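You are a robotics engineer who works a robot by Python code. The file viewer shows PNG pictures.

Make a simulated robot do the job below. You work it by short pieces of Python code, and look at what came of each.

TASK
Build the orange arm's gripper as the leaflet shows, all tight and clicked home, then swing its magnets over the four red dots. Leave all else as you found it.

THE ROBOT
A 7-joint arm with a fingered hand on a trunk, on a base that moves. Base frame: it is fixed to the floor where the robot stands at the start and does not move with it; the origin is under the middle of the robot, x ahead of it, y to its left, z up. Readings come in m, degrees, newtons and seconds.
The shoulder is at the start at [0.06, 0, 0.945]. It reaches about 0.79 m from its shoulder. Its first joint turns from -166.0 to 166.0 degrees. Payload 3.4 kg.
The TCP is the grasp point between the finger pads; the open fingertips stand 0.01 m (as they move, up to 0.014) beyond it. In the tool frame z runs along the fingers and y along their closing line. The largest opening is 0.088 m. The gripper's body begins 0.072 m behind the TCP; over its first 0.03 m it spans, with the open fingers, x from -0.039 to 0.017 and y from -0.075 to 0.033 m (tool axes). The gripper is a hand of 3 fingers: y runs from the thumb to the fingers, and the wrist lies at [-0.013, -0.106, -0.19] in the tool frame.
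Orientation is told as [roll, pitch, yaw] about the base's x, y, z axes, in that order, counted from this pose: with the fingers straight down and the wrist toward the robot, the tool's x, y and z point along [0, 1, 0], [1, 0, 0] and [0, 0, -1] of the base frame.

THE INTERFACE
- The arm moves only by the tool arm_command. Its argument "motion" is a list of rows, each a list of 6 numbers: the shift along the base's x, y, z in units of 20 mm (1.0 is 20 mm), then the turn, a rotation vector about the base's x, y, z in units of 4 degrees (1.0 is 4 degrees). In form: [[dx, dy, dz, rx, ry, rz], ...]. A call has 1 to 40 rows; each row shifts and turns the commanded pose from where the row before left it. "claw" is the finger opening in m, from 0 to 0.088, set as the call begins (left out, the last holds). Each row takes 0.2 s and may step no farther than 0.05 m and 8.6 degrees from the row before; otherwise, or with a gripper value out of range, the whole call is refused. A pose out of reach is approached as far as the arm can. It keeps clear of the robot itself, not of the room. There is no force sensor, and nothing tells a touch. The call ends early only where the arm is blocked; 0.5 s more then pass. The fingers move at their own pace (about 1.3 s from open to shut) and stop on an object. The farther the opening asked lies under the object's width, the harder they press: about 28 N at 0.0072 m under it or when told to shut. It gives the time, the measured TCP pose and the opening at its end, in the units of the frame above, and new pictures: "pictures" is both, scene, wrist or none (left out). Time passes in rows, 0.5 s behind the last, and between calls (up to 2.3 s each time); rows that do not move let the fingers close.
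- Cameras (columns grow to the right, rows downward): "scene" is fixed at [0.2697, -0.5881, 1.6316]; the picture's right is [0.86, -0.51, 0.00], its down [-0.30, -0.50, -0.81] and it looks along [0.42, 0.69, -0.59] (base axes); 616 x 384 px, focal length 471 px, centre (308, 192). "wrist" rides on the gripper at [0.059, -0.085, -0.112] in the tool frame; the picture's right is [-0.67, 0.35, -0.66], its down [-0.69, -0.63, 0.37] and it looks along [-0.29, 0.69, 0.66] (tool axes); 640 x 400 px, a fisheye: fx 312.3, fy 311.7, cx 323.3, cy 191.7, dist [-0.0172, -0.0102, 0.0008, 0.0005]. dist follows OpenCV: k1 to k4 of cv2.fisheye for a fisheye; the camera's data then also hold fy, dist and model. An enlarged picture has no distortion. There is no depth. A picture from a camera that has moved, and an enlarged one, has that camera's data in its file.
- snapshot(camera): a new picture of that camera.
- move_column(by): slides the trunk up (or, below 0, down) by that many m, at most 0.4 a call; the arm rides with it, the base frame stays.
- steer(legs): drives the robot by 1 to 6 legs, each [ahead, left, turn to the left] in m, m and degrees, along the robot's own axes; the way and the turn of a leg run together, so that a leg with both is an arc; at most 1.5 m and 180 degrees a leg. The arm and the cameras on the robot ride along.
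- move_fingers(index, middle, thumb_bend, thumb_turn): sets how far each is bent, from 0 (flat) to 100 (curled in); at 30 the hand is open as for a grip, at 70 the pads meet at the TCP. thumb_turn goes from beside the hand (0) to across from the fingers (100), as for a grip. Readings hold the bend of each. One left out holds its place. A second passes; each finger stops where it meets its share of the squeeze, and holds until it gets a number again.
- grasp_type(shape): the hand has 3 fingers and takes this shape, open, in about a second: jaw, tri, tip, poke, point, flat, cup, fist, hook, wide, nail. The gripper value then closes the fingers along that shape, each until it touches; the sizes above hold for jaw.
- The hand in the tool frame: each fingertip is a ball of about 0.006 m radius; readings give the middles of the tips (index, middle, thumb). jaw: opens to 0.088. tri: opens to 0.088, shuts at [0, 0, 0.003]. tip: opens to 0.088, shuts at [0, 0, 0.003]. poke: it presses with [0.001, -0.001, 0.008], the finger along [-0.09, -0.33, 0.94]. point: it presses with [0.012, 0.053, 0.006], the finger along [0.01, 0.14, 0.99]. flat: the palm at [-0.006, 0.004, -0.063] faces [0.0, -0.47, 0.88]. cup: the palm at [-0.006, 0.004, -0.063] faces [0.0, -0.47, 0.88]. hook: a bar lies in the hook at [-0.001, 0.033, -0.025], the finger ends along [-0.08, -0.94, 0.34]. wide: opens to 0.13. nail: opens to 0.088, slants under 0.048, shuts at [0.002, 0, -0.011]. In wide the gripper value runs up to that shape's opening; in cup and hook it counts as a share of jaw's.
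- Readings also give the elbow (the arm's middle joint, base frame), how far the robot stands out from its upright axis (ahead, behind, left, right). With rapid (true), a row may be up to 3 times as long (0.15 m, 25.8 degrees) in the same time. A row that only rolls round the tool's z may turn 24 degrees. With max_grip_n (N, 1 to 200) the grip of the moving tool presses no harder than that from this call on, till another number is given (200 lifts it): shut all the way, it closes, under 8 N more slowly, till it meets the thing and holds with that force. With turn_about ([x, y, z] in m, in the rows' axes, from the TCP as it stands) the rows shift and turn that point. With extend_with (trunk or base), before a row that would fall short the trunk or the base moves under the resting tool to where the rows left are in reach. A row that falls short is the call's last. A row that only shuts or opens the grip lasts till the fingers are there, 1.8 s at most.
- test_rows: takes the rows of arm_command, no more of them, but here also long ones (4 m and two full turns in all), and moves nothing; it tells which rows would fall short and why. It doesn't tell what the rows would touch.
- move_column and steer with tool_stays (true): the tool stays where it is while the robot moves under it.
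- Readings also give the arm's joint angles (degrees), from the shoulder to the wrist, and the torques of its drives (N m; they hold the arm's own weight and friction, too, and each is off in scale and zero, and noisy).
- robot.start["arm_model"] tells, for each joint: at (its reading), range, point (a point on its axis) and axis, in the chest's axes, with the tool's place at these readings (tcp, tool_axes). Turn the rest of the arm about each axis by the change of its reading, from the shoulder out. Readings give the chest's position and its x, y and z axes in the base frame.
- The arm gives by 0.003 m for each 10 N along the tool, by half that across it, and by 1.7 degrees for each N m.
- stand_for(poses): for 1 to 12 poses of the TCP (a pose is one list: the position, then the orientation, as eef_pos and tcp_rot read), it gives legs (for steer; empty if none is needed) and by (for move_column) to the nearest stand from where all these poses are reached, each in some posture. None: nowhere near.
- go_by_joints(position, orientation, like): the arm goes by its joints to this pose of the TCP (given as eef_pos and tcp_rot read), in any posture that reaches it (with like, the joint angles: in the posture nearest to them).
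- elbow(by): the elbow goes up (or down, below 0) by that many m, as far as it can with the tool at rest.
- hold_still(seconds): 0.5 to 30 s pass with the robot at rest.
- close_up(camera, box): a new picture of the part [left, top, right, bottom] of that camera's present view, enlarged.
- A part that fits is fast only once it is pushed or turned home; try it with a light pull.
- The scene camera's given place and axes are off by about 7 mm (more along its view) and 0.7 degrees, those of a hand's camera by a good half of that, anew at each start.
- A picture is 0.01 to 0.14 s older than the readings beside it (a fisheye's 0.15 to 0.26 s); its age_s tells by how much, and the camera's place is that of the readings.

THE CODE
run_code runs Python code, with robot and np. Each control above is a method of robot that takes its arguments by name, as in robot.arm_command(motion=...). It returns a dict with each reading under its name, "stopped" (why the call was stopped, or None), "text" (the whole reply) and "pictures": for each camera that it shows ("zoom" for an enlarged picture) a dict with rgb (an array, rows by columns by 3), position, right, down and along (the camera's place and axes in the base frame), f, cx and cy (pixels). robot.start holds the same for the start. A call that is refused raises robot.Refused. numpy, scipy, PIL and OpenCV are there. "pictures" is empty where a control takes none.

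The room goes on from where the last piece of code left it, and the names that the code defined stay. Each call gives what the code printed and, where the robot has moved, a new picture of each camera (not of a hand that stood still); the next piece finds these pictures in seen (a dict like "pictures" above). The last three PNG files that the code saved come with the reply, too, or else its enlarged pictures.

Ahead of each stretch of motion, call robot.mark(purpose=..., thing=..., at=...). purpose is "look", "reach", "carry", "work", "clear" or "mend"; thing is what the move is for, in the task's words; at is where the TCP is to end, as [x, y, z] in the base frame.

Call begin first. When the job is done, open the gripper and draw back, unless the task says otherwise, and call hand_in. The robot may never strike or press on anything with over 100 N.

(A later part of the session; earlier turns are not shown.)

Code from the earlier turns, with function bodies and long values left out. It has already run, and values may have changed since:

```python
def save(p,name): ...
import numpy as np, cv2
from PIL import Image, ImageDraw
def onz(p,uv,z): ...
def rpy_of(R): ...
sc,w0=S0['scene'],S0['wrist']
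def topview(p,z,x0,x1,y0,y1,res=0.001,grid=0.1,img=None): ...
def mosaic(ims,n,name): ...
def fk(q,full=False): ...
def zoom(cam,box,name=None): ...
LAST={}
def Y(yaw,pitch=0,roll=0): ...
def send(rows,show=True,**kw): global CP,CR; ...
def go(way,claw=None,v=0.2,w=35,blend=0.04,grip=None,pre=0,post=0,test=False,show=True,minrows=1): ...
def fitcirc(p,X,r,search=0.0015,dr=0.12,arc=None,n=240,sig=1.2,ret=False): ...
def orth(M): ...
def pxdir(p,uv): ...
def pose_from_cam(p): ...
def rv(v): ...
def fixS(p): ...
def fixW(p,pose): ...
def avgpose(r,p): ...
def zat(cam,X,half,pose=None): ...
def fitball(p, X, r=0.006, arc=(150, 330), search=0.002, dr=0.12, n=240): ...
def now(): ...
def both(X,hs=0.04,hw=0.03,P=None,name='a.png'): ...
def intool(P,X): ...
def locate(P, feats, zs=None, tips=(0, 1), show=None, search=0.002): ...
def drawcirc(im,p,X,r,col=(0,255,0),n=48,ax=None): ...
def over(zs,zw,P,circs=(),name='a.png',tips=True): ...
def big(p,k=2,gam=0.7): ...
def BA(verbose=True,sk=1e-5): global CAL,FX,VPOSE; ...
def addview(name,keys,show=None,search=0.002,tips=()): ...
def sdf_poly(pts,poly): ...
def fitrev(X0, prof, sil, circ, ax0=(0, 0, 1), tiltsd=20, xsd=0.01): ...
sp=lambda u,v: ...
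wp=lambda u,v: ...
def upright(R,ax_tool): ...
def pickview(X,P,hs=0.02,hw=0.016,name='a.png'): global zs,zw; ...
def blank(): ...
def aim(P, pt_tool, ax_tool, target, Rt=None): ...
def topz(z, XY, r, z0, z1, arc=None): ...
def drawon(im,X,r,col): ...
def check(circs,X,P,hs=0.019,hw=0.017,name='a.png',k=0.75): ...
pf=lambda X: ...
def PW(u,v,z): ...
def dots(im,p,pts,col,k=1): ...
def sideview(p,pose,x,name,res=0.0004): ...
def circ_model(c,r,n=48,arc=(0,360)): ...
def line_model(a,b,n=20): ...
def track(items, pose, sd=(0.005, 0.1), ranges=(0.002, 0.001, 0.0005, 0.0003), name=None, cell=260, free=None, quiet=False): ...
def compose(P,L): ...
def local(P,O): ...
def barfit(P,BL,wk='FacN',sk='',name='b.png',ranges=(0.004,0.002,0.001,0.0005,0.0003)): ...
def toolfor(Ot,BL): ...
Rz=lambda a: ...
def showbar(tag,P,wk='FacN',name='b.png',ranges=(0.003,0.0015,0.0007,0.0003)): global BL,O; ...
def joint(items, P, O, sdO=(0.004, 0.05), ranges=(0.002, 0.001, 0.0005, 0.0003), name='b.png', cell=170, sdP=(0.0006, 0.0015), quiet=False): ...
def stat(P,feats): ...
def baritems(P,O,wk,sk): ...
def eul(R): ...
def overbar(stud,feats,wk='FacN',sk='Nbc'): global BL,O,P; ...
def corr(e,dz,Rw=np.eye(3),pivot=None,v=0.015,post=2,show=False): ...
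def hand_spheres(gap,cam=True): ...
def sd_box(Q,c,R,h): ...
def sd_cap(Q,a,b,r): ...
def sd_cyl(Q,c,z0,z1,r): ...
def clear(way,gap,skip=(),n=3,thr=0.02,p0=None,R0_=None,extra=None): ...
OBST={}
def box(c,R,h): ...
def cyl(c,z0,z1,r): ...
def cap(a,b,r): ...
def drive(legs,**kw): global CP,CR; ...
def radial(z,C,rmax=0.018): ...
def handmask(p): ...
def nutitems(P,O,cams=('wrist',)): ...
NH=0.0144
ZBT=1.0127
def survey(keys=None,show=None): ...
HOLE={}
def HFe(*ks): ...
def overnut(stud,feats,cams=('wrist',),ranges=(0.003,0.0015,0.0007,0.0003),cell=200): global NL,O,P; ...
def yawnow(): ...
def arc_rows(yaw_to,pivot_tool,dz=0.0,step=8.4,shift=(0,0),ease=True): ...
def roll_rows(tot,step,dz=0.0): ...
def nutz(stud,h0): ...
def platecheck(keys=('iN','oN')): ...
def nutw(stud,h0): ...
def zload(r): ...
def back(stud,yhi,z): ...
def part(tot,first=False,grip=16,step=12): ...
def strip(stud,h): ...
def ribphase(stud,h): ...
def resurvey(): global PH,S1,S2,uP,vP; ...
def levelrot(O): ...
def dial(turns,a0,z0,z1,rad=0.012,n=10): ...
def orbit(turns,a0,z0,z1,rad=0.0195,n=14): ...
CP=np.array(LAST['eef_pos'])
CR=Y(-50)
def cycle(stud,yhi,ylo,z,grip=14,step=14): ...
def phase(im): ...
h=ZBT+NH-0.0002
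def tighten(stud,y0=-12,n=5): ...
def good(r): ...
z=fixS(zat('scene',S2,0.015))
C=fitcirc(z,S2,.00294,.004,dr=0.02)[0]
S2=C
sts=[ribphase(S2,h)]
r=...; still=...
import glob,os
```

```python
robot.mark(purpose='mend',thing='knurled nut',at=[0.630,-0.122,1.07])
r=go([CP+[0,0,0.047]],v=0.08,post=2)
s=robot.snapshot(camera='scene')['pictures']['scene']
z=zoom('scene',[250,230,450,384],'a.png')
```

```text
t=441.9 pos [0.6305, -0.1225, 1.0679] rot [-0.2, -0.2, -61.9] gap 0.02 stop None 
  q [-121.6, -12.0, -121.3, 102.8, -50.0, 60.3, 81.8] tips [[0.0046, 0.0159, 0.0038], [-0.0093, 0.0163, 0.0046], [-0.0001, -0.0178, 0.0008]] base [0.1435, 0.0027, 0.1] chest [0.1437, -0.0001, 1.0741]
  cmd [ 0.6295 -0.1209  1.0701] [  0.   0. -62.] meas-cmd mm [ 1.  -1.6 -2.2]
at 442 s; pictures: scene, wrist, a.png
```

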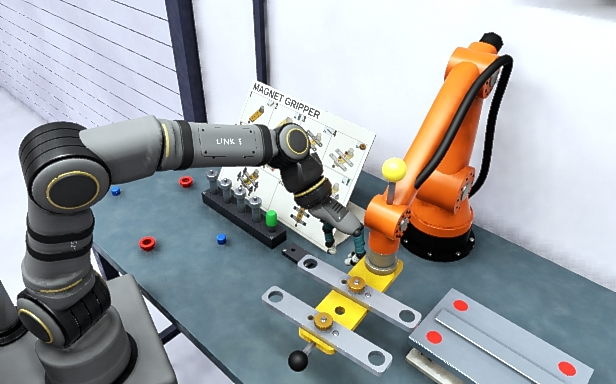

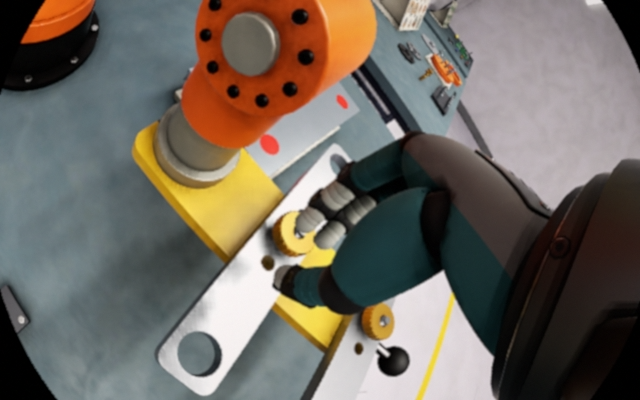

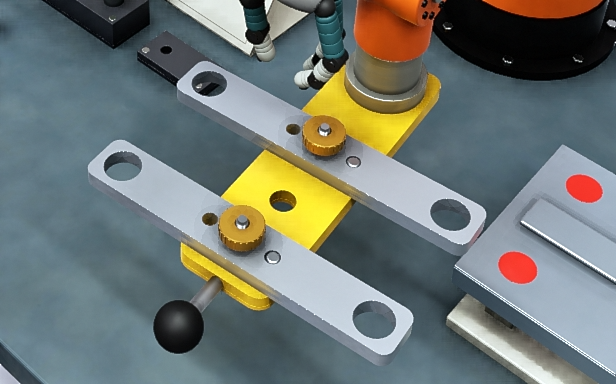

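```python
zz=fixS(z)
g={'iF':(208,82),'ia':(293,129),'ib':(353,162),'iN':(450,214),'oF':(122,165),'oa':(209,219),'ob':(272,257),'oN':(375,320)}
for k,uv in g.items(): HOLE[k]=onz(zz,uv,ZBT)
PH=onz(zz,(283,202),1.0005); S1=onz(zz,(242,220),1.0316); S2=onz(zz,(324,128),1.0316)
print(HOLE,PH,S1,S2)
resurvey(); survey(show='b.png')
d=S2-S1; uP=np.r_[d[:2]/np.linalg.norm(d[:2]),0]; vP=np.array([-uP[1],uP[0],0])
print('dir',np.degrees(np.arctan2(uP[1],uP[0])),np.linalg.norm(d),PH,S1,S2)
for b in 'io':
    e=HOLE[b+'F']-HOLE[b+'N']; print(b,np.degrees(np.arctan2(e[1],e[0]))-90,np.linalg.norm(e),(HOLE[b+'F']+HOLE[b+'N'])/2)
print('flange',PW(.14,0,1))
```

```text
{'iF': array([ 0.6015, -0.0659,  1.0127]), 'ia': array([ 0.6296, -0.1369,  1.0127]), 'iN': array([ 0.6769, -0.2524,  1.0127]), 'oF': array([ 0.5085, -0.1041,  1.0127]), 'oa': array([ 0.5364, -0.1741,  1.0127]), 'oN': array([ 0.5842, -0.2907,  1.0127]), 'ob': array([ 0.5556, -0.2204,  1.0127]), 'ib': array([ 0.6483, -0.1834,  1.0127])} [ 0.5927 -0.1795  1.0005] [ 0.5462 -0.1982  1.0316] [ 0.638  -0.1608  1.0316]
iF [ 0.6015 -0.0678  1.0127] [ 39.53 104.87] 13.31
ia [ 0.6297 -0.1372  1.0127] [47.37 30.39] 5.35
iN [ 0.6769 -0.2528  1.0127] [ 60.43 -93.79] 13.3
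oF [ 0.5086 -0.105   1.0127] [-60.06  95.  ] 13.3
oa [ 0.5369 -0.1744  1.0127] [-52.17  20.44] 5.35
oN [ 0.5841 -0.2901  1.0127] [ -39.12 -103.77] 13.32
moved mm: ph [0.5  0.88 0.  ] S1 [0.76 0.75 0.  ] S2 [1.5  0.96 0.  ]
iF [ 0.6015 -0.0678  1.0127] [ 38.83 104.17] 13.3
ia [ 0.6297 -0.1372  1.0127] [46.64 29.68] 5.35
iN [ 0.677  -0.2528  1.0127] [ 59.78 -94.56] 13.33
oF [ 0.5086 -0.105   1.0127] [-60.78  94.29] 13.3
oa [ 0.5369 -0.1744  1.0127] [-52.89  19.73] 5.35
oN [ 0.5841 -0.2901  1.0127] [ -39.84 -104.48] 13.31
dir 22.09033805648244 0.0998963315100094 [ 0.5932 -0.1787  1.0005] [ 0.5469 -0.1974  1.0316] [ 0.6395 -0.1599  1.0316]
i 22.196352621170007 0.19984061084500995 [ 0.6392 -0.1603  1.0127]
o 22.19295534715924 0.19987304585953913 [ 0.5463 -0.1976  1.0127]
flange [ 0.7229 -0.126   1.    ]
at 442 s; pictures: b.png
```

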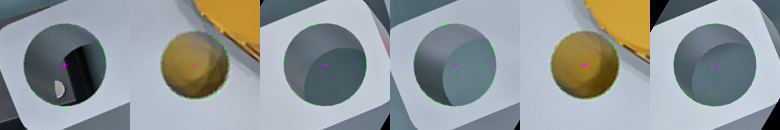

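```python
DIR=22.19; uP=Rz(DIR)@np.array([1.,0,0]); vP=Rz(DIR)@np.array([0,1.,0])
PH=np.r_[((HOLE['iF']+HOLE['iN']+HOLE['oF']+HOLE['oN'])/4)[:2],1.0005]*0.5+PH*0.5
OB0=dict(OBST); PH0=np.array([0.578,-0.136,0]); DIR0=16.18
def moveobst():
    Rr=Rz(DIR0-DIR); c=np.r_[PH[:2],0].copy()
    for k in ['plate','barIn','studs','blackball','owrist','yellow','oarm','barOut','nuts']:
        OBST[k]=(lambda f,Rr,c:(lambda Q:f((Q-c)@Rr.T+PH0)))(OB0[k],Rr,c)
moveobst()
print(NH,h,[ (k,OBST[k](np.array([S2])).round(4)) for k in OBST])
PT=np.array([-0.0012,-0.0018,0]); BIAS=np.array([-0.0011,0.0003,0])
yw=-10; R=Y(yw); c=np.r_[S2[:2],1.0238]-R@PT+BIAS
way=[(c+[0,0,0.03],R),(c,R)]
clear(way,0.046,skip=('nuts','studs'))
go(way,test=True)
```

```text
0.0144 1.0269 [('plate', array([0.0311])), ('barIn', array([0.019])), ('studs', array([0.0361])), ('blackball', array([0.1288])), ('owrist', array([0.0655])), ('yellow', array([0.1385])), ('oarm', array([0.1017])), ('obase', array([0.2997])), ('leaflet', array([0.2916])), ('holder', array([0.2586])), ('rack', array([0.3341])), ('blank', array([0.1307])), ('barOut', array([0.0833])), ('nuts', array([0.0852]))]
clearance: [('barIn', 2, 'middle', 0.97), ('owrist', 13, 'index', 0.81), ('plate', 14, 'thumb', 0.97)]
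11 every row is in reach
fingertips at the last pose, as now bent (base frame): [[0.658, -0.157, 1.019], [0.656, -0.171, 1.019], [0.625, -0.157, 1.021]]
at 442 s; pictures: scene, wrist
```

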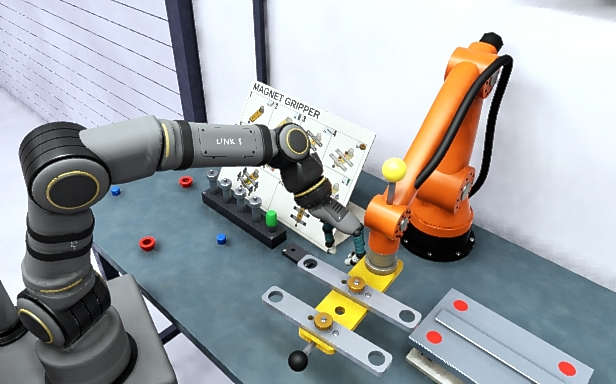

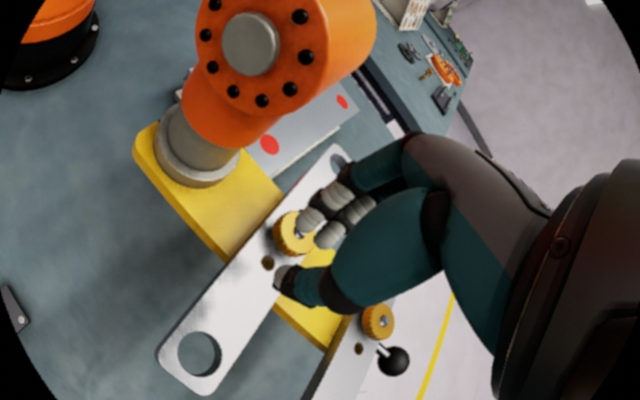

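```python
robot.mark(purpose='reach',thing='knurled nut',at=c.round(4).tolist())
r=go(way,claw=0.046,v=0.1,w=40,blend=0.015,post=2)
P=now(); print('stud in tool',(intool(P,S2)*1000).round(1))
sts=[ribphase(S2,h)]
z=zat('scene',S2,0.05); save(z,'a.png')
```

```text
t=444.4 pos [0.6415, -0.1596, 1.0209] rot [-0.3, 0.1, -10.0] gap 0.0444 stop None 
  q [-96.5, -20.3, -112.6, 108.5, -23.1, 28.0, 3.4] tips [[0.0056, 0.028, 0.0036], [-0.0096, 0.0292, 0.0043], [0.0001, -0.03, 0.0035]] base [0.1435, 0.0027, 0.1] chest [0.1436, -0.0003, 1.0744]
  cmd [ 0.6404 -0.1587  1.0238] [  0.   0. -10.] meas-cmd mm [ 1.1 -0.9 -2.9]
stud in tool [ -0.8  -2.4 -10.5]
  stud shift [-0.   -0.01]
at 444 s; pictures: scene, wrist, a.png
```

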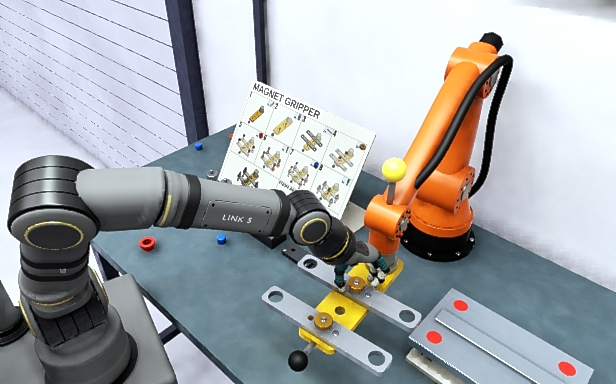

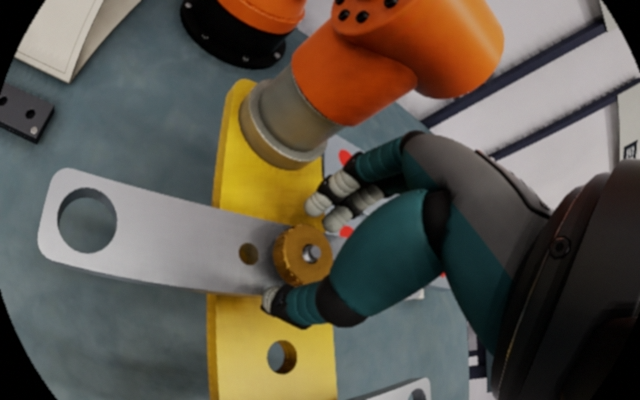

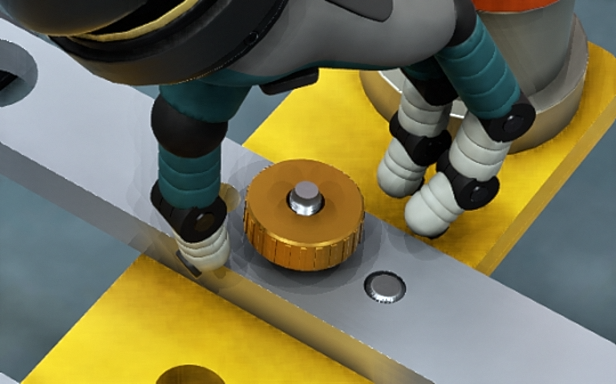

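```python
robot.mark(purpose='work',thing='knurled nut',at=[0.641,-0.159,1.0238])
r=go([CP+[0,0,0.002]],v=0.02,post=1)
if 1.0226<r['eef_pos'][2]<1.0255:
    r=send([[0]*6]*5,claw=0.020,max_grip_n=28)
    print(good(r)); sts=[ribphase(S2,h)]
z=zat('scene',S2,0.05); save(z,'a.png')
```

```text
t=445.0 pos [0.642, -0.1582, 1.0228] rot [-0.3, 0.1, -10.0] gap 0.0444 stop None 
  q [-96.1, -20.1, -112.2, 108.4, -22.8, 28.3, 3.2] tips [[0.0056, 0.028, 0.0036], [-0.0096, 0.0292, 0.0043], [0.0001, -0.03, 0.0035]] base [0.1435, 0.0027, 0.1] chest [0.1435, -0.0003, 1.0744]
  cmd [ 0.6404 -0.1587  1.0258] [  0.   0. -10.] meas-cmd mm [ 1.6  0.5 -3. ]
t=447.4 pos [0.6428, -0.1611, 1.0256] rot [-0.2, -0.1, -10.1] gap 0.0208 stop None 
  q [-96.1, -20.1, -112.2, 108.3, -22.9, 28.3, 3.2] tips [[0.0055, 0.0153, 0.0031], [-0.0099, 0.0195, 0.0041], [-0.0006, -0.0149, 0.0021]] base [0.1435, 0.0026, 0.1] chest [0.1438, -0.0005, 1.0744]
  cmd [ 0.6404 -0.1587  1.0258] [  0.   0. -10.] meas-cmd mm [ 2.4 -2.4 -0.2]
True
  stud shift [-1.41  2.79]
at 447 s; pictures: scene, wrist, a.png
```

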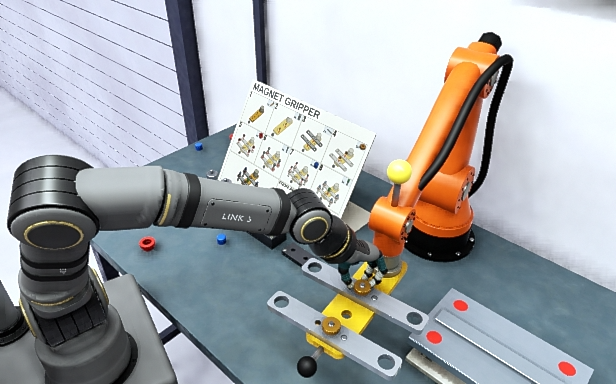

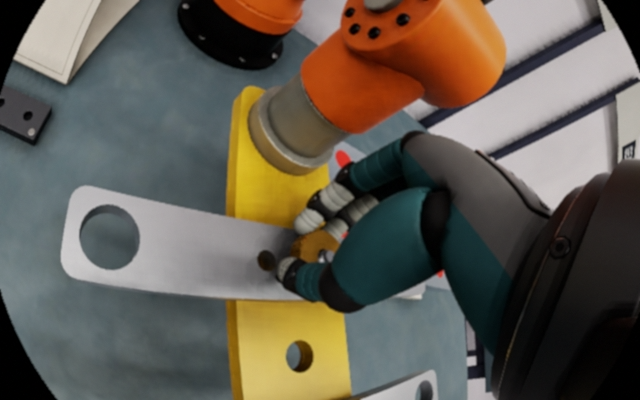

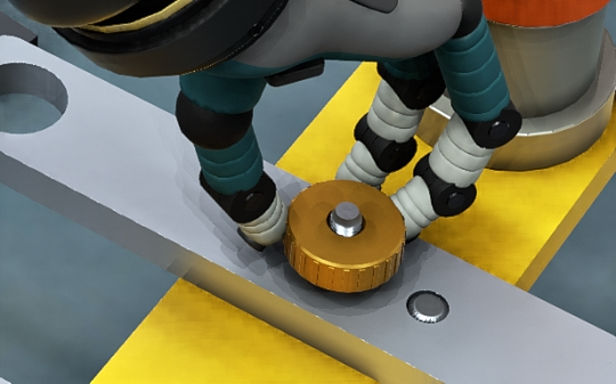

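```python
def fkw(r):
    p,R=fk(np.array(r['joint angles'])); A=np.array(r['chest axes']).T
    return np.array(r['chest position'])+A@p
print(fkw(LAST),LAST['eef_pos'],LAST['joint torques'],LAST['bend'])
print(fk(np.array([-96.5, -20.3, -112.6, 108.5, -23.1, 28.0, 3.4]))[0]+[0.1436, -0.0003, 1.0744],[0.6415, -0.1596, 1.0209])
print(fk(np.array([-121.6, -12.0, -121.3, 102.8, -50.0, 60.3, 81.8]))[0]+[0.1437, -0.0001, 1.0741],[0.6305, -0.1225, 1.0679])
P=now(); print(P[0])
BA_C=np.array([1.0,-0.01,0])
def resurvey2(guess_deg=0.0):
    # shift the guesses by a swing about the orange base, then refit
    global PH,S1,S2,uP,vP,DIR
    Rr=Rz(guess_deg); mv=lambda X:BA_C+Rr@(X-BA_C)
    for k in HOLE: HOLE[k]=mv(HOLE[k])
    PH,S1,S2=mv(PH),mv(S1),mv(S2)
    ims=[]
    for k in ('iF','iN','oF','oN'):
        X=HOLE[k]; z=fixS(zat('scene',X,0.026)); C,rr,im=fitcirc(z,X,0.0133,0.005,dr=0.02); print(k,((C-X)*1000).round(1),round(rr*1000,2)); HOLE[k]=C; ims.append(cv2.resize(im,(130,130)))
    mosaic(ims,4,'b.png')
    setframe()
def setframe():
    global PH,S1,S2,uP,vP,DIR
    A=np.array([[.05,.1],[.05,-.1],[-.05,.1],[-.05,-.1]]); B=np.array([HOLE[k][:2] for k in ('iF','iN','oF','oN')]); cB=B.mean(0); Bc=B-cB
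    DIR=np.degrees(np.arctan2((A[:,0]*Bc[:,1]-A[:,1]*Bc[:,0]).sum(),(A*Bc).sum()))
    uP=Rz(DIR)@np.array([1.,0,0]); vP=Rz(DIR)@np.array([0,1.,0]); PH=np.r_[cB,1.0005]; S1=PW(-.05,0,1.0316); S2=PW(.05,0,1.0316); moveobst()
    print('DIR %.2f'%DIR,'PH',PH,'res',((Bc-A@Rz(DIR)[:2,:2].T)*1000).round(2).tolist(),'flange',PW(.14,0,1)[:2])
resurvey2(2.0)
print('stud in tool',(intool(P,S2)*1000).round(1))
```

```text
[ 0.6439 -0.1614  1.0238] [0.6428, -0.1611, 1.0256] [-0.26, 4.28, 1.74, -2.67, 0.13, 0.52, -0.02] [62.0, 58.0, 61.0, 100.0]
[ 0.6437 -0.1605  1.0212] [0.6415, -0.1596, 1.0209]
[ 0.6327 -0.1237  1.0672] [0.6305, -0.1225, 1.0679]
[ 0.6428 -0.1604  1.0253]
iF [-0.4  1.6  0. ] 13.32
iN [-1.2  1.4  0. ] 13.31
oF [-0.5  2.1  0. ] 13.3
oN [-1.4  1.7  0. ] 13.33
DIR 23.88 PH [ 0.598  -0.1913  1.0005] res [[0.03, -0.37], [0.22, -0.03], [-0.17, 0.12], [-0.07, 0.27]] flange [ 0.726  -0.1347]
stud in tool [-10.4   2.8  -6.3]
at 447 s; pictures: b.png
```

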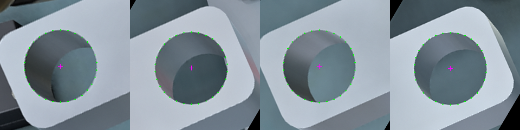

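```python
robot.mark(purpose='mend',thing='knurled nut',at=[0.645,-0.171,1.0245])
r=send([[0,0,0.075,0,0,0],[0]*6,[0]*6],claw=0.046)
yw=-48; R=Y(yw); c=np.r_[S2[:2],1.0275]-R@np.array([-0.0017,-0.0015,0])+BIAS
way=[(c,R)]
clear([(c-[0,0,0.0028],R)],0.046,skip=('nuts','studs'))
r=go(way,v=0.04,w=40,post=2)
resurvey2(0)
P=now(); print('stud in tool',(intool(P,S2)*1000).round(1),P[0])
z=zat('scene',S2,0.05); save(z,'a.png')
```

```text
t=448.4 pos [0.6417, -0.1584, 1.0265] rot [-0.3, 0.1, -10.0] gap 0.0446 stop None 
  q [-95.8, -19.8, -111.8, 108.4, -22.5, 28.6, 3.2] tips [[0.0048, 0.0279, 0.0042], [-0.0096, 0.0297, 0.0034], [0.0001, -0.0296, 0.0027]] base [0.1434, 0.0027, 0.1] chest [0.1435, -0.0003, 1.0744]
  cmd [ 0.6404 -0.1587  1.0273] [  0.   0. -10.] meas-cmd mm [ 1.3  0.3 -0.8]
clearance: [('barIn', 3, 'thumb', 0.95), ('plate', 15, 'thumb', 0.95)]
t=450.3 pos [0.6483, -0.1713, 1.027] rot [0.3, -0.1, -47.9] gap 0.045 stop None 
  q [-116.4, -17.6, -125.3, 105.5, -53.9, 43.3, 68.0] tips [[0.0048, 0.0279, 0.0042], [-0.0096, 0.0297, 0.0034], [0.0001, -0.0296, 0.0027]] base [0.1435, 0.0027, 0.1] chest [0.1436, -0.0003, 1.0745]
  cmd [ 0.6449 -0.1708  1.0275] [  0.   0. -48.] meas-cmd mm [ 3.4 -0.5 -0.5]
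iF [-0.1  0.7  0. ] 13.31
iN [-0.5  0.6  0. ] 13.31
oF [-0.2  1.   0. ] 13.31
oN [-0.6  0.8  0. ] 13.33
DIR 23.76 PH [ 0.5977 -0.1906  1.0005] res [[-0.0, -0.39], [0.18, -0.04], [-0.14, 0.14], [-0.04, 0.28]] flange [ 0.7258 -0.1342]
stud in tool [-2.1 -3.8 -5.4] [ 0.6475 -0.1718  1.0262]
at 450 s; pictures: scene, wrist, b.png, a.png
```

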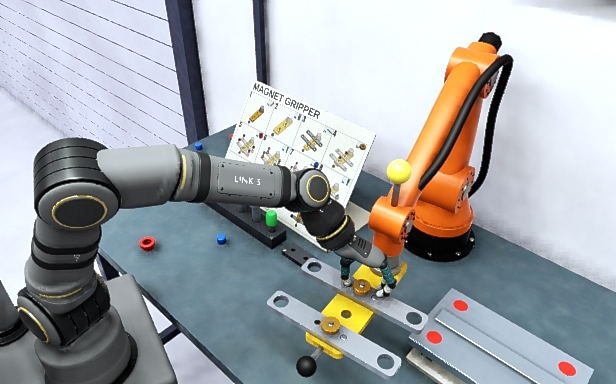

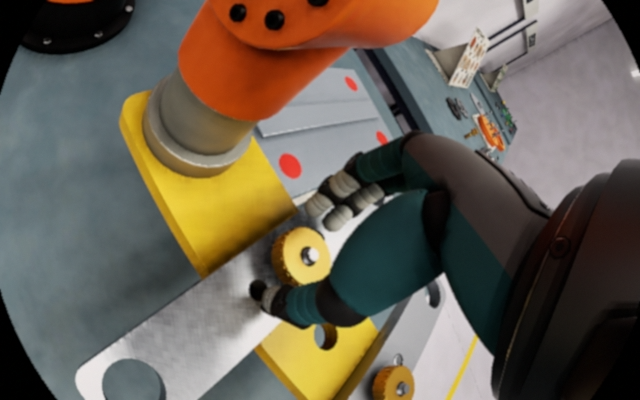

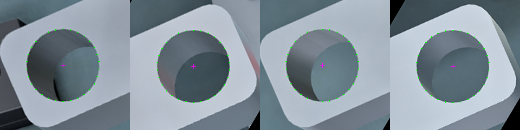

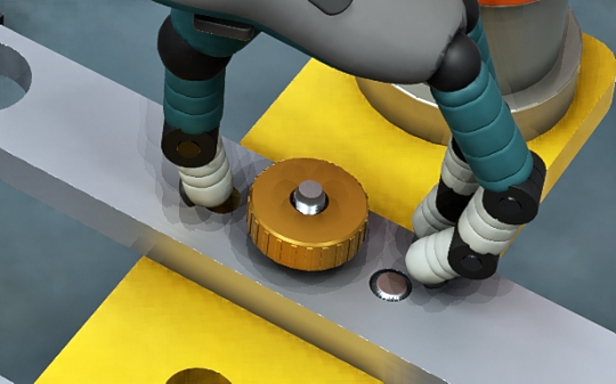

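```python
robot.mark(purpose='work',thing='knurled nut',at=[0.646,-0.171,1.0245])
r=go([CP+[-0.0005,0.0008,-0.0022]],v=0.02,post=2)
P=now(); e=intool(P,S2); print('stud in tool',(e*1000).round(1),P[0])
if 1.0235<P[0][2]<1.0258 and abs(e[0]+0.0017)<0.0012 and abs(e[1]+0.0015)<0.0016:
    sts=[ribphase(S2,h)]
    r=send([[0]*6]*4,claw=0.021,max_grip_n=24)
    print(good(r)); sts.append(ribphase(S2,h))
z=zat('scene',S2,0.05); save(z,'a.png')
```

```text
t=451.0 pos [0.6467, -0.1697, 1.0247] rot [0.3, -0.1, -47.9] gap 0.045 stop None 
  q [-116.4, -17.6, -125.4, 105.8, -54.0, 43.1, 68.2] tips [[0.0048, 0.0279, 0.0042], [-0.0096, 0.0297, 0.0034], [0.0001, -0.0296, 0.0027]] base [0.1435, 0.0027, 0.1] chest [0.1437, -0.0002, 1.0745]
  cmd [ 0.6444 -0.17    1.0253] [  0.   0. -48.] meas-cmd mm [ 2.3  0.3 -0.6]
stud in tool [-2.3 -2.1 -6.4] [ 0.6466 -0.1704  1.0252]
  stud shift [0.4  0.24]
t=452.7 pos [0.6492, -0.1692, 1.0356] rot [0.6, -0.7, -48.0] gap 0.0166 stop stopped in row 3: the arm was blocked; the commanded pose is now the measured one 
  q [-115.8, -16.9, -124.5, 104.8, -52.8, 43.6, 67.1] tips [[0.0048, 0.0068, 0.0007], [-0.0099, 0.014, 0.0021], [0.0005, -0.0041, -0.0021]] base [0.1435, 0.0027, 0.1] chest [0.1436, -0.0003, 1.0744]
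STOPPED stopped in row 3: the arm was blocked; the commanded pose is now the measured one
  cmd [ 0.6492 -0.1692  1.0356] [  0.6  -0.7 -48. ] meas-cmd mm [0. 0. 0.]
False
  stud shift [ 1.64 -2.46]
at 453 s; pictures: scene, wrist, a.png
```

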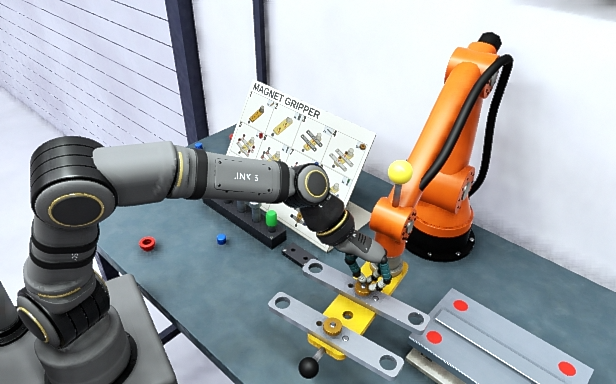

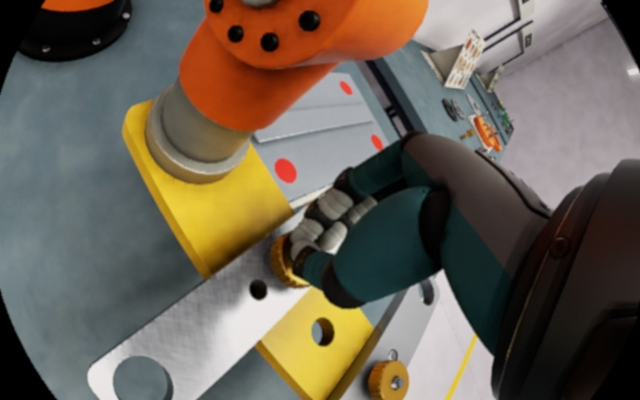

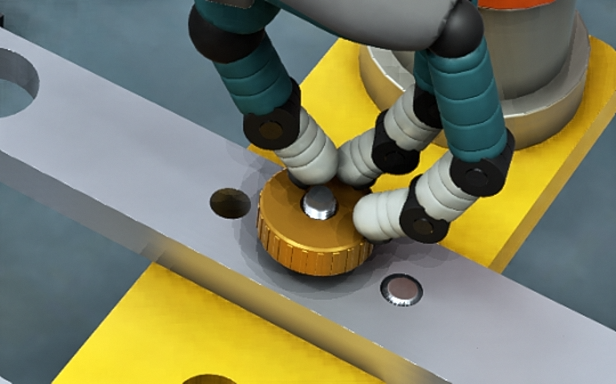

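```python
robot.mark(purpose='mend',thing='knurled nut',at=[0.647,-0.172,1.0235])
r=send([[0,0,0.1,0,0,0],[0]*6,[0]*6],claw=0.044)
resurvey2(0.4)
yw=-48; R=Y(yw); c=np.r_[S2[:2],1.0240]-R@np.array([-0.0017,-0.0015,0])+BIAS+[-0.0006,0,0]
print(c)
```

```text
t=453.7 pos [0.6495, -0.1706, 1.0349] rot [0.6, -0.6, -48.0] gap 0.0437 stop None 
  q [-115.7, -17.1, -124.3, 104.6, -52.6, 43.8, 66.8] tips [[0.0048, 0.0286, 0.0031], [-0.01, 0.0281, 0.0028], [0.0002, -0.0289, 0.0026]] base [0.1435, 0.0027, 0.1] chest [0.1436, -0.0002, 1.0746]
  cmd [ 0.6492 -0.1692  1.0376] [  0.6  -0.7 -48. ] meas-cmd mm [ 0.3 -1.4 -2.7]
iF [ 0.  -0.2  0. ] 13.33
iN [ 0.2 -0.2  0. ] 13.32
oF [ 0.  -0.3  0. ] 13.3
oN [ 0.2 -0.2  0. ] 13.32
DIR 24.20 PH [ 0.5991 -0.1936  1.0005] res [[0.0, -0.38], [0.21, -0.04], [-0.15, 0.12], [-0.07, 0.29]] flange [ 0.7267 -0.1362]
[ 0.6452 -0.1728  1.024 ]
at 454 s; pictures: scene, wrist, b.png
```

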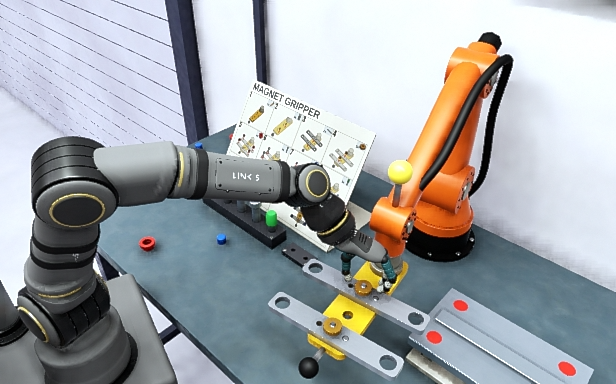

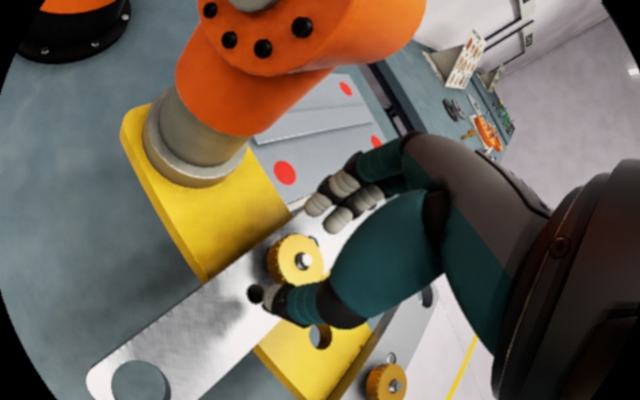

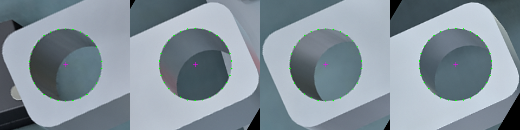

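```python
robot.mark(purpose='work',thing='knurled nut',at=[0.647,-0.173,1.0232])
r=go([(c+[0.0004,0.0004,0.001],R)],v=0.03,post=2)
P=now(); e=intool(P,S2); print('stud in tool',(e*1000).round(1),P[0])
```

```text
t=455.2 pos [0.6466, -0.1736, 1.0223] rot [-0.2, 0.3, -47.8] gap 0.0441 stop None 
  q [-116.1, -18.4, -125.0, 105.4, -54.4, 43.6, 67.7] tips [[0.0048, 0.0286, 0.0031], [-0.01, 0.0281, 0.0028], [0.0002, -0.0289, 0.0026]] base [0.1435, 0.0027, 0.1] chest [0.1437, -0.0003, 1.0746]
  cmd [ 0.6456 -0.1724  1.025 ] [ -0.   0. -48.] meas-cmd mm [ 1.  -1.2 -2.7]
stud in tool [-1.  -1.6 -9.2] [ 0.6464 -0.1736  1.0224]
at 455 s; pictures: scene, wrist
```

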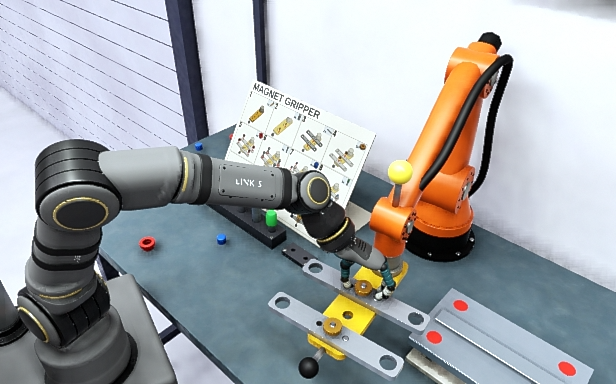

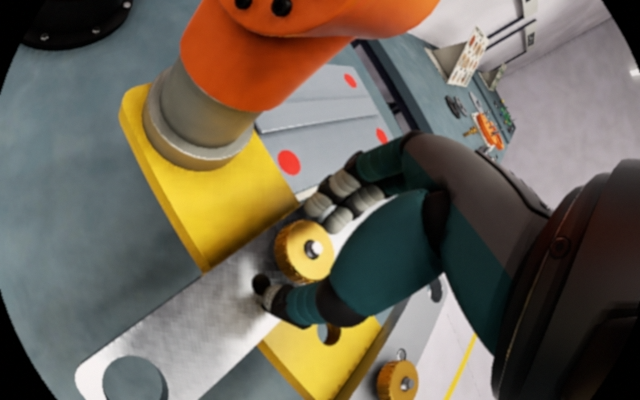

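```python
sts=[ribphase(S2,h)]
r=send([[0,0,0.04,0,0,0]]+[[0]*6]*4,claw=0.0,max_grip_n=16)
print(good(r)); sts.append(ribphase(S2,h))
z=zat('scene',S2,0.05); save(z,'a.png')
```

```text
stud shift [0.4  0.26]
t=457.6 pos [0.6488, -0.1708, 1.0294] rot [0.0, -0.1, -47.7] gap 0.0112 stop None 
  q [-115.8, -18.1, -124.5, 104.6, -53.6, 43.9, 66.8] tips [[0.0065, 0.008, 0.0028], [-0.0094, 0.0108, 0.0048], [0.0008, -0.018, 0.0033]] base [0.1435, 0.0027, 0.1] chest [0.1429, 0.0013, 1.0753]
  cmd [ 0.6456 -0.1724  1.0258] [ -0.   0. -48.] meas-cmd mm [3.2 1.6 3.6]
False
  stud shift [-0.65  2.56]
at 458 s; pictures: scene, wrist, a.png
```

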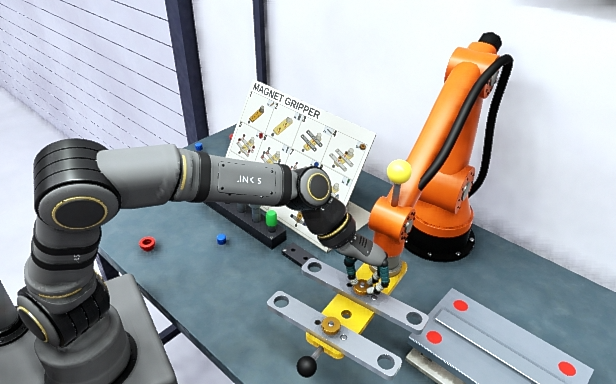

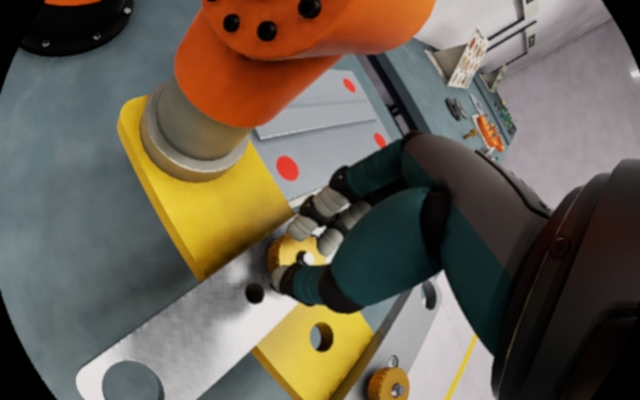

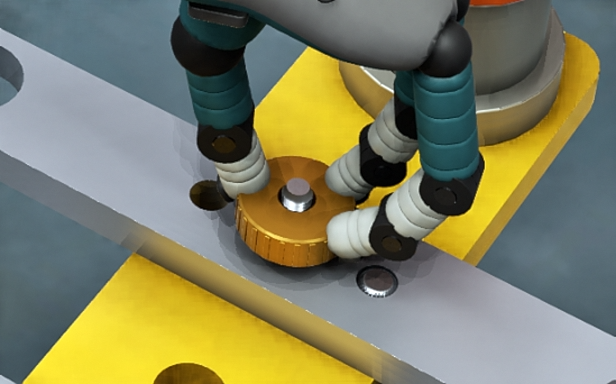

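```python
robot.mark(purpose='clear',thing='knurled nut',at=[0.647,-0.173,1.028])
r=send([[0,0,0.1,0,0,0],[0]*6,[0]*6],claw=0.044)
resurvey2(-0.4)
sts.append(ribphase(S2,h))
print([round(phase(s),1) for s in sts])
sts.append(ribphase(S1,h))
Image.fromarray(np.vstack(sts)).save('a.png')
nutz(S1,h); nutz(S2,h)
z1=zat('scene',S1,0.022); z2=zat('scene',S2,0.022)
Image.fromarray(np.hstack([z1['rgb'],z2['rgb']])).save('c.png')
```

```text
t=458.8 pos [0.6451, -0.1742, 1.0252] rot [-0.2, 0.4, -47.8] gap 0.0424 stop None 
  q [-115.7, -18.1, -124.7, 105.3, -53.8, 43.8, 67.1] tips [[0.0042, 0.0276, 0.0032], [-0.0099, 0.028, 0.004], [0.0006, -0.0288, 0.0018]] base [0.1434, 0.0027, 0.1] chest [0.1433, -0.0001, 1.0751]
  cmd [ 0.6456 -0.1724  1.0278] [ -0.   0. -48.] meas-cmd mm [-0.5 -1.8 -2.6]
iF [ 0.1 -0.5  0. ] 13.31
iN [ 0.3 -0.4  0. ] 13.3
oF [ 0.2 -0.5  0. ] 13.3
oN [ 0.3 -0.5  0. ] 13.33
DIR 23.84 PH [ 0.598  -0.1912  1.0005] res [[-0.03, -0.4], [0.21, -0.01], [-0.11, 0.17], [-0.07, 0.25]] flange [ 0.7261 -0.1347]
  stud shift [0.39 0.23]
[np.float64(0.2), np.float64(-0.7), np.float64(0.5)]
  stud shift [0.5  0.27]
nut gap over bar mm 0.58 (lateral 0.25)
nut gap over bar mm 0.29 (lateral 0.11)
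at 459 s; pictures: scene, wrist, b.png, a.png, c.png
```

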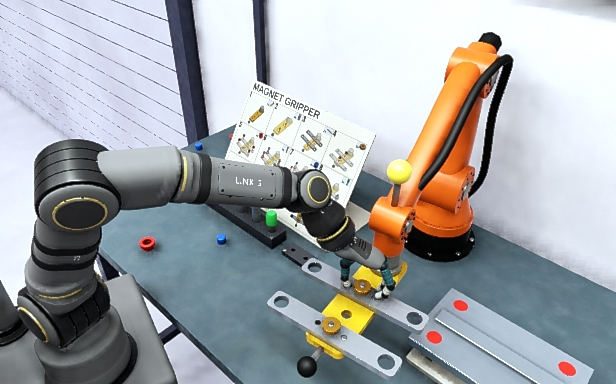

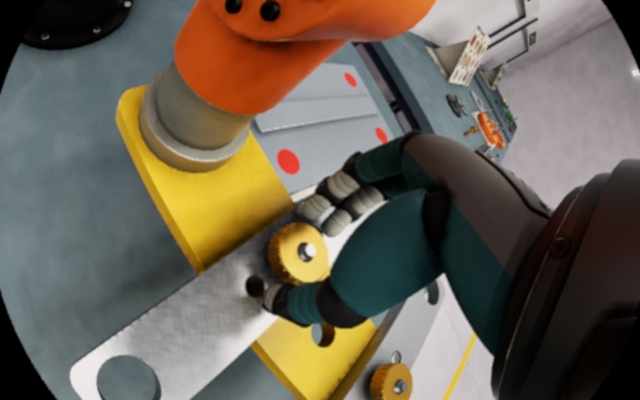

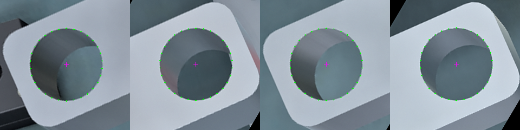

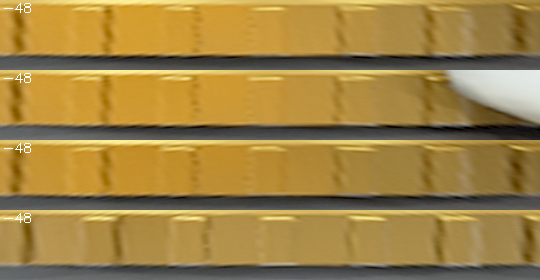

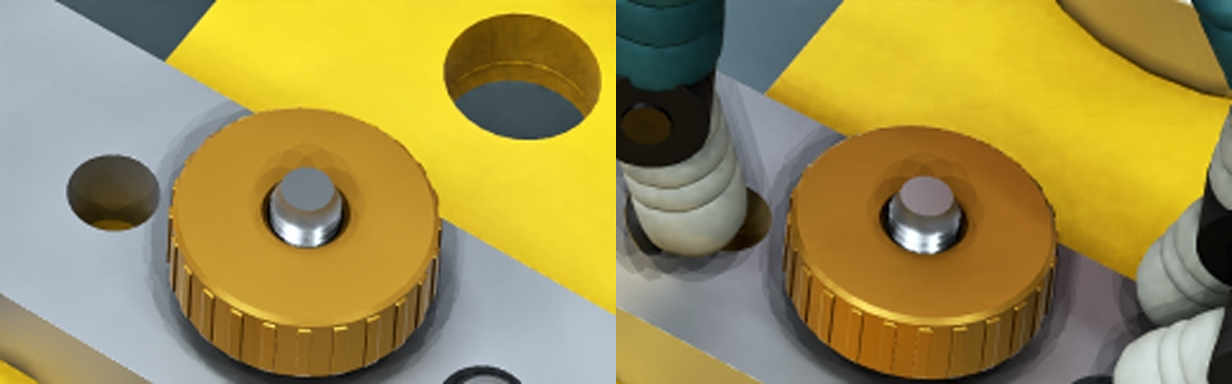

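```python
robot.mark(purpose='work',thing='knurled nut',at=[0.646,-0.171,1.0245])
S2=S2+[0.0004,0.0002,0]
r=go([CP+[0.0002,0.0024,-0.0018]],v=0.02,post=1,claw=0.036)
P=now(); e=intool(P,S2); print('stud in tool',(e*1000).round(1),P[0])
sts=[ribphase(S2,h)]
r=send([[0]*6]*4,claw=0.0,max_grip_n=7)
P=now(); print(good(r),'stud in tool',(intool(P,S2)*1000).round(1),P[0]); sts.append(ribphase(S2,h))
z=zat('scene',S2,0.05); save(z,'a.png')
```

```text
t=459.9 pos [0.6465, -0.1719, 1.0219] rot [-0.2, 0.4, -47.8] gap 0.0364 stop None 
  q [-116.2, -18.5, -124.9, 105.4, -54.5, 43.8, 68.0] tips [[0.0054, 0.024, 0.003], [-0.009, 0.0233, 0.0029], [0.0001, -0.0236, 0.0019]] base [0.1435, 0.0027, 0.1] chest [0.1434, 0.0, 1.0752]
  cmd [ 0.6458 -0.17    1.026 ] [ -0.   0. -48.] meas-cmd mm [ 0.7 -1.9 -4.1]
stud in tool [-1.4 -2.8 -8.7] [ 0.647  -0.1719  1.0229]
  stud shift [0.   0.02]
t=462.0 pos [0.6495, -0.1702, 1.026] rot [0.0, 0.2, -47.6] gap 0.0081 stop None 
  q [-116.3, -18.5, -124.6, 104.8, -54.3, 43.9, 67.6] tips [[0.0064, 0.0085, 0.0035], [-0.0101, 0.0096, 0.0047], [-0.0009, -0.0212, 0.0025]] base [0.1436, 0.0027, 0.1] chest [0.1425, 0.0017, 1.0749]
  cmd [ 0.6458 -0.17    1.026 ] [ -0.   0. -48.] meas-cmd mm [ 3.7 -0.2  0. ]
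False stud in tool [-4.4 -3.3 -5.6] [ 0.6496 -0.1703  1.026 ]
  stud shift [-0.74  1.73]
at 462 s; pictures: scene, wrist, a.png
```

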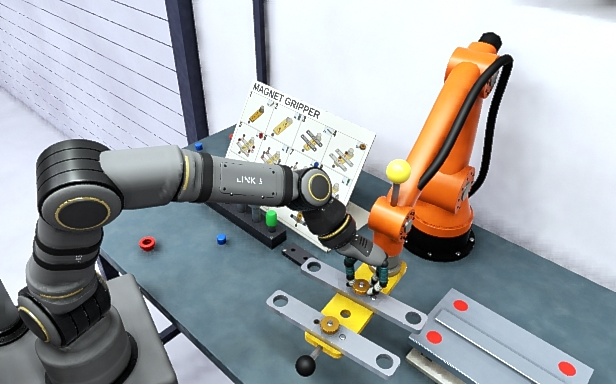

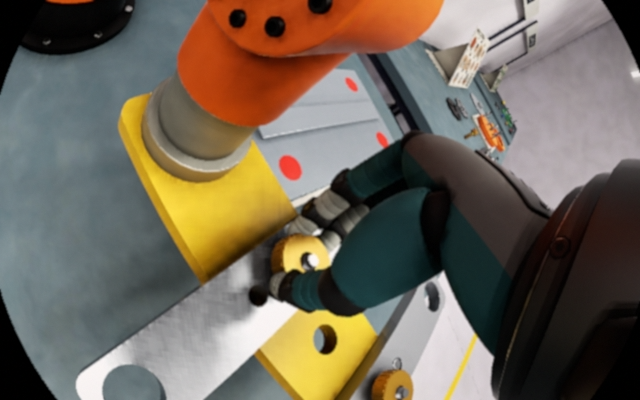

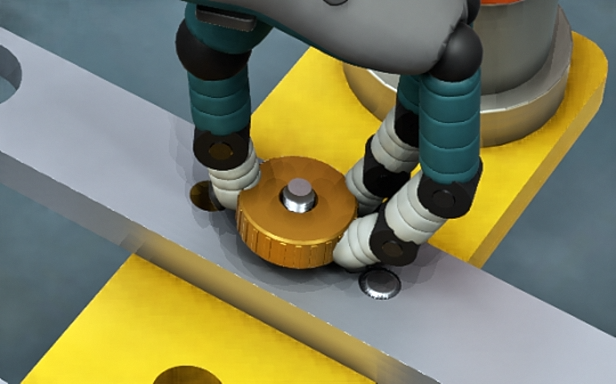

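```python
def studnow(S):
    z=fixS(zat('scene',S,0.02)); return fitcirc(z,S,0.00294,0.004,dr=0.02)[0]
Sx=studnow(S2); sts=[ribphase(Sx,h)]
for i in range(2):
    r=send(arc_rows(yawnow()-11,[-0.0015,-0.0028,0],step=6)+[[0]*6],show=False)
    Sx=studnow(Sx); sts.append(ribphase(Sx,h))
    print(r['eef_pos'],r['tcp_rot'],r['fingertips'],r['stopped'],'stud',((Sx-S2)*1000).round(1),'phase',round(phase(sts[-1]),1),round(phase(sts[-2]),1))
    if r['stopped'] or r['eef_pos'][2]>1.029 or np.linalg.norm(Sx-S2)>0.005: break
Image.fromarray(np.vstack(sts)).save('b.png')
z=zat('scene',S2,0.05); save(z,'a.png')
```

```text
stud shift [0.01 0.01]
  stud shift [0.01 0.01]
[0.6495, -0.169, 1.0262] [0.2, 0.0, -58.6] [[0.0064, 0.003, 0.0037], [-0.0093, 0.0092, 0.0036], [-0.004, -0.0224, 0.0035]] None stud [-2.5  5.7  0. ] phase 0.7 0.6
at 463 s; pictures: scene, wrist, b.png, a.png
```

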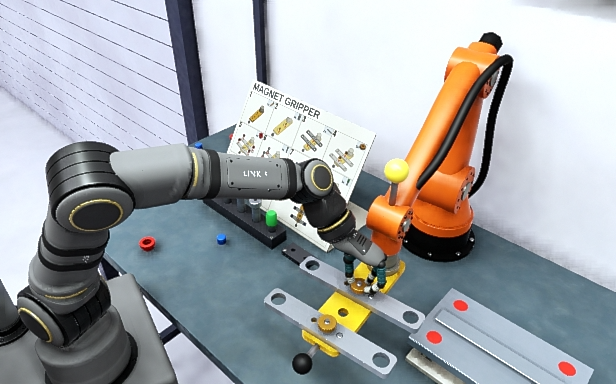

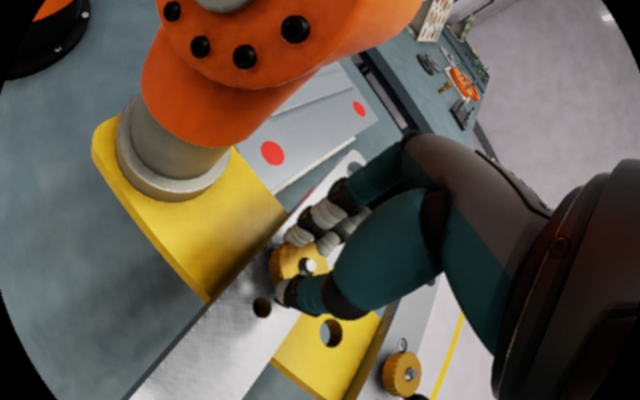

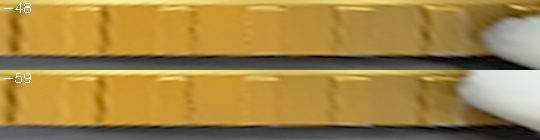

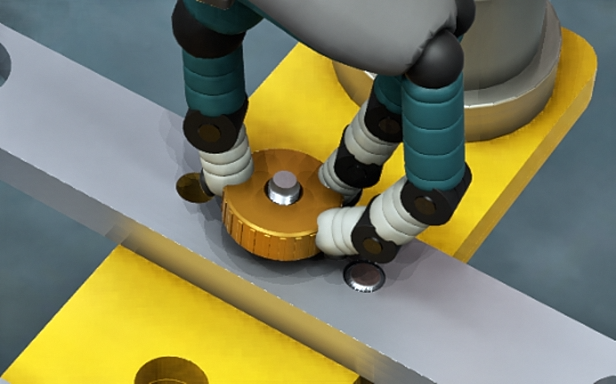

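```python
robot.mark(purpose='clear',thing='knurled nut',at=[0.64,-0.16,1.08])
r=send([[0]*6,[0]*6,[0]*6],claw=0.05,max_grip_n=12)
r=go([CP+[0,0,0.02],CP+[-0.01,0.008,0.055]],v=0.12,post=2)
resurvey2(-0.9)
print(robot.start['text'][:1500]); print(LAST['stands out'])
```

```text
t=464.8 pos [0.6452, -0.1712, 1.0236] rot [-0.1, 0.4, -58.8] gap 0.0514 stop None 
  q [-120.4, -21.1, -125.4, 102.8, -59.1, 53.1, 81.1] tips [[0.0052, 0.0313, 0.003], [-0.009, 0.0307, 0.0032], [-0.0003, -0.0316, 0.0024]] base [0.1435, 0.0027, 0.1] chest [0.1439, -0.0002, 1.0743]
  cmd [ 0.6456 -0.1705  1.026 ] [ -0.   0. -59.] meas-cmd mm [-0.4 -0.7 -2.4]
t=466.4 pos [0.6367, -0.1644, 1.0794] rot [-0.1, 0.3, -58.8] gap 0.0514 stop None 
  q [-114.3, -14.3, -119.2, 99.4, -49.4, 57.6, 72.2] tips [[0.0052, 0.0313, 0.003], [-0.009, 0.0307, 0.0032], [-0.0003, -0.0316, 0.0024]] base [0.1435, 0.0027, 0.1] chest [0.1438, -0.0002, 1.0743]
  cmd [ 0.6356 -0.1625  1.081 ] [ -0.   0. -59.] meas-cmd mm [ 1.1 -1.9 -1.6]
iF [ 0.1 -0.   0. ] 13.31
iN [ 0.1 -0.1  0. ] 13.3
oF [ 0.1 -0.1  0. ] 13.3
oN [-0.  -0.1  0. ] 13.32
DIR 22.92 PH [ 0.5952 -0.185   1.0005] res [[-0.04, -0.39], [0.24, 0.0], [-0.09, 0.14], [-0.11, 0.25]] flange [ 0.7242 -0.1304]
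time_s: 0.0
eef_pos: [0.2864, 0.1541, 1.2793]
tcp_rot: [0.0, 0.0, 0.1]
finger_gap: 0.0876
shape: jaw
bend: [30.0, 30.0, 30.0, 97.0]
fingertips: [[0.0046, 0.0487, 0.0021], [-0.0084, 0.0503, 0.0026], [0.0, -0.0498, 0.0007]]
joint angles: [-17.1, -4.8, 26.2, 43.5, -24.1, 110.7, 29.0]
joint torques: [0.05, -2.71, -0.1, -2.94, -0.15, -0.42, 0.01]
elbow: [0.0646, 0.0164, 1.2081]
trunk travel left (down, up): [-0.418, 0.172]
robot x, y, heading: [-0.0003, -0.0011, 0.0]
stands out: [0.35, 0.245, 0.24, 0.236]
chest position: [-0.0022, 0.0005, 0.9443]
chest axes: [[1.0, 0.0, 0.0007], [0.0, 1.0, -0.0007], [-0.0007, 0.0007, 1.0]]
[0.529, 0.261, 0.24, 0.239]
at 466 s; pictures: scene, wrist, b.png
```

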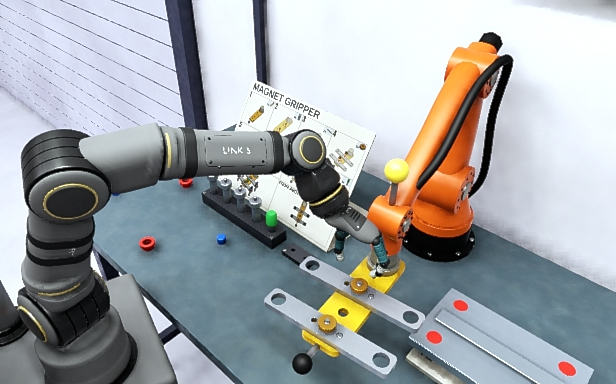

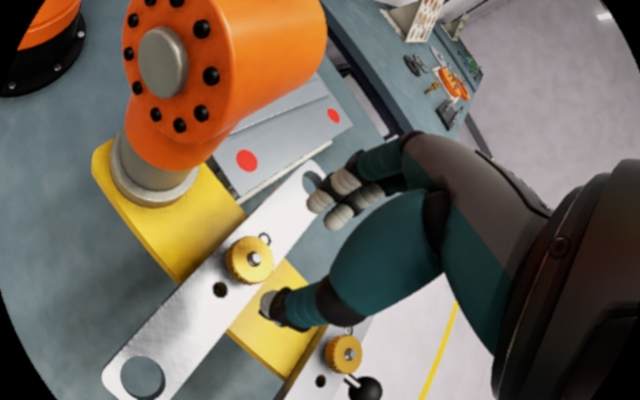

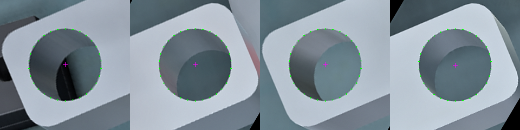

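```python
print(os.listdir('pics')[:10],len(os.listdir('pics')))
s0=fixS(sc)
Image.fromarray(cv2.resize(sc['rgb'],None,fx=2,fy=2,interpolation=cv2.INTER_CUBIC)).save('a.png')
tv=topview(s0,0.8604,0.0,1.3,-0.2,1.1,res=0.0015)
(tv if isinstance(tv,Image.Image) else Image.fromarray(tv)).save('b.png')
```

```text
['1115_zoom.png', '011_zoom.png', '106_zoom.png', '289_wrist.png', '1073_zoom.json', '1147_zoom.png', '001_scene.png', '576_scene.json', '458_zoom.json', '786_zoom.png'] 2144
at 466 s; pictures: a.png, b.png
```

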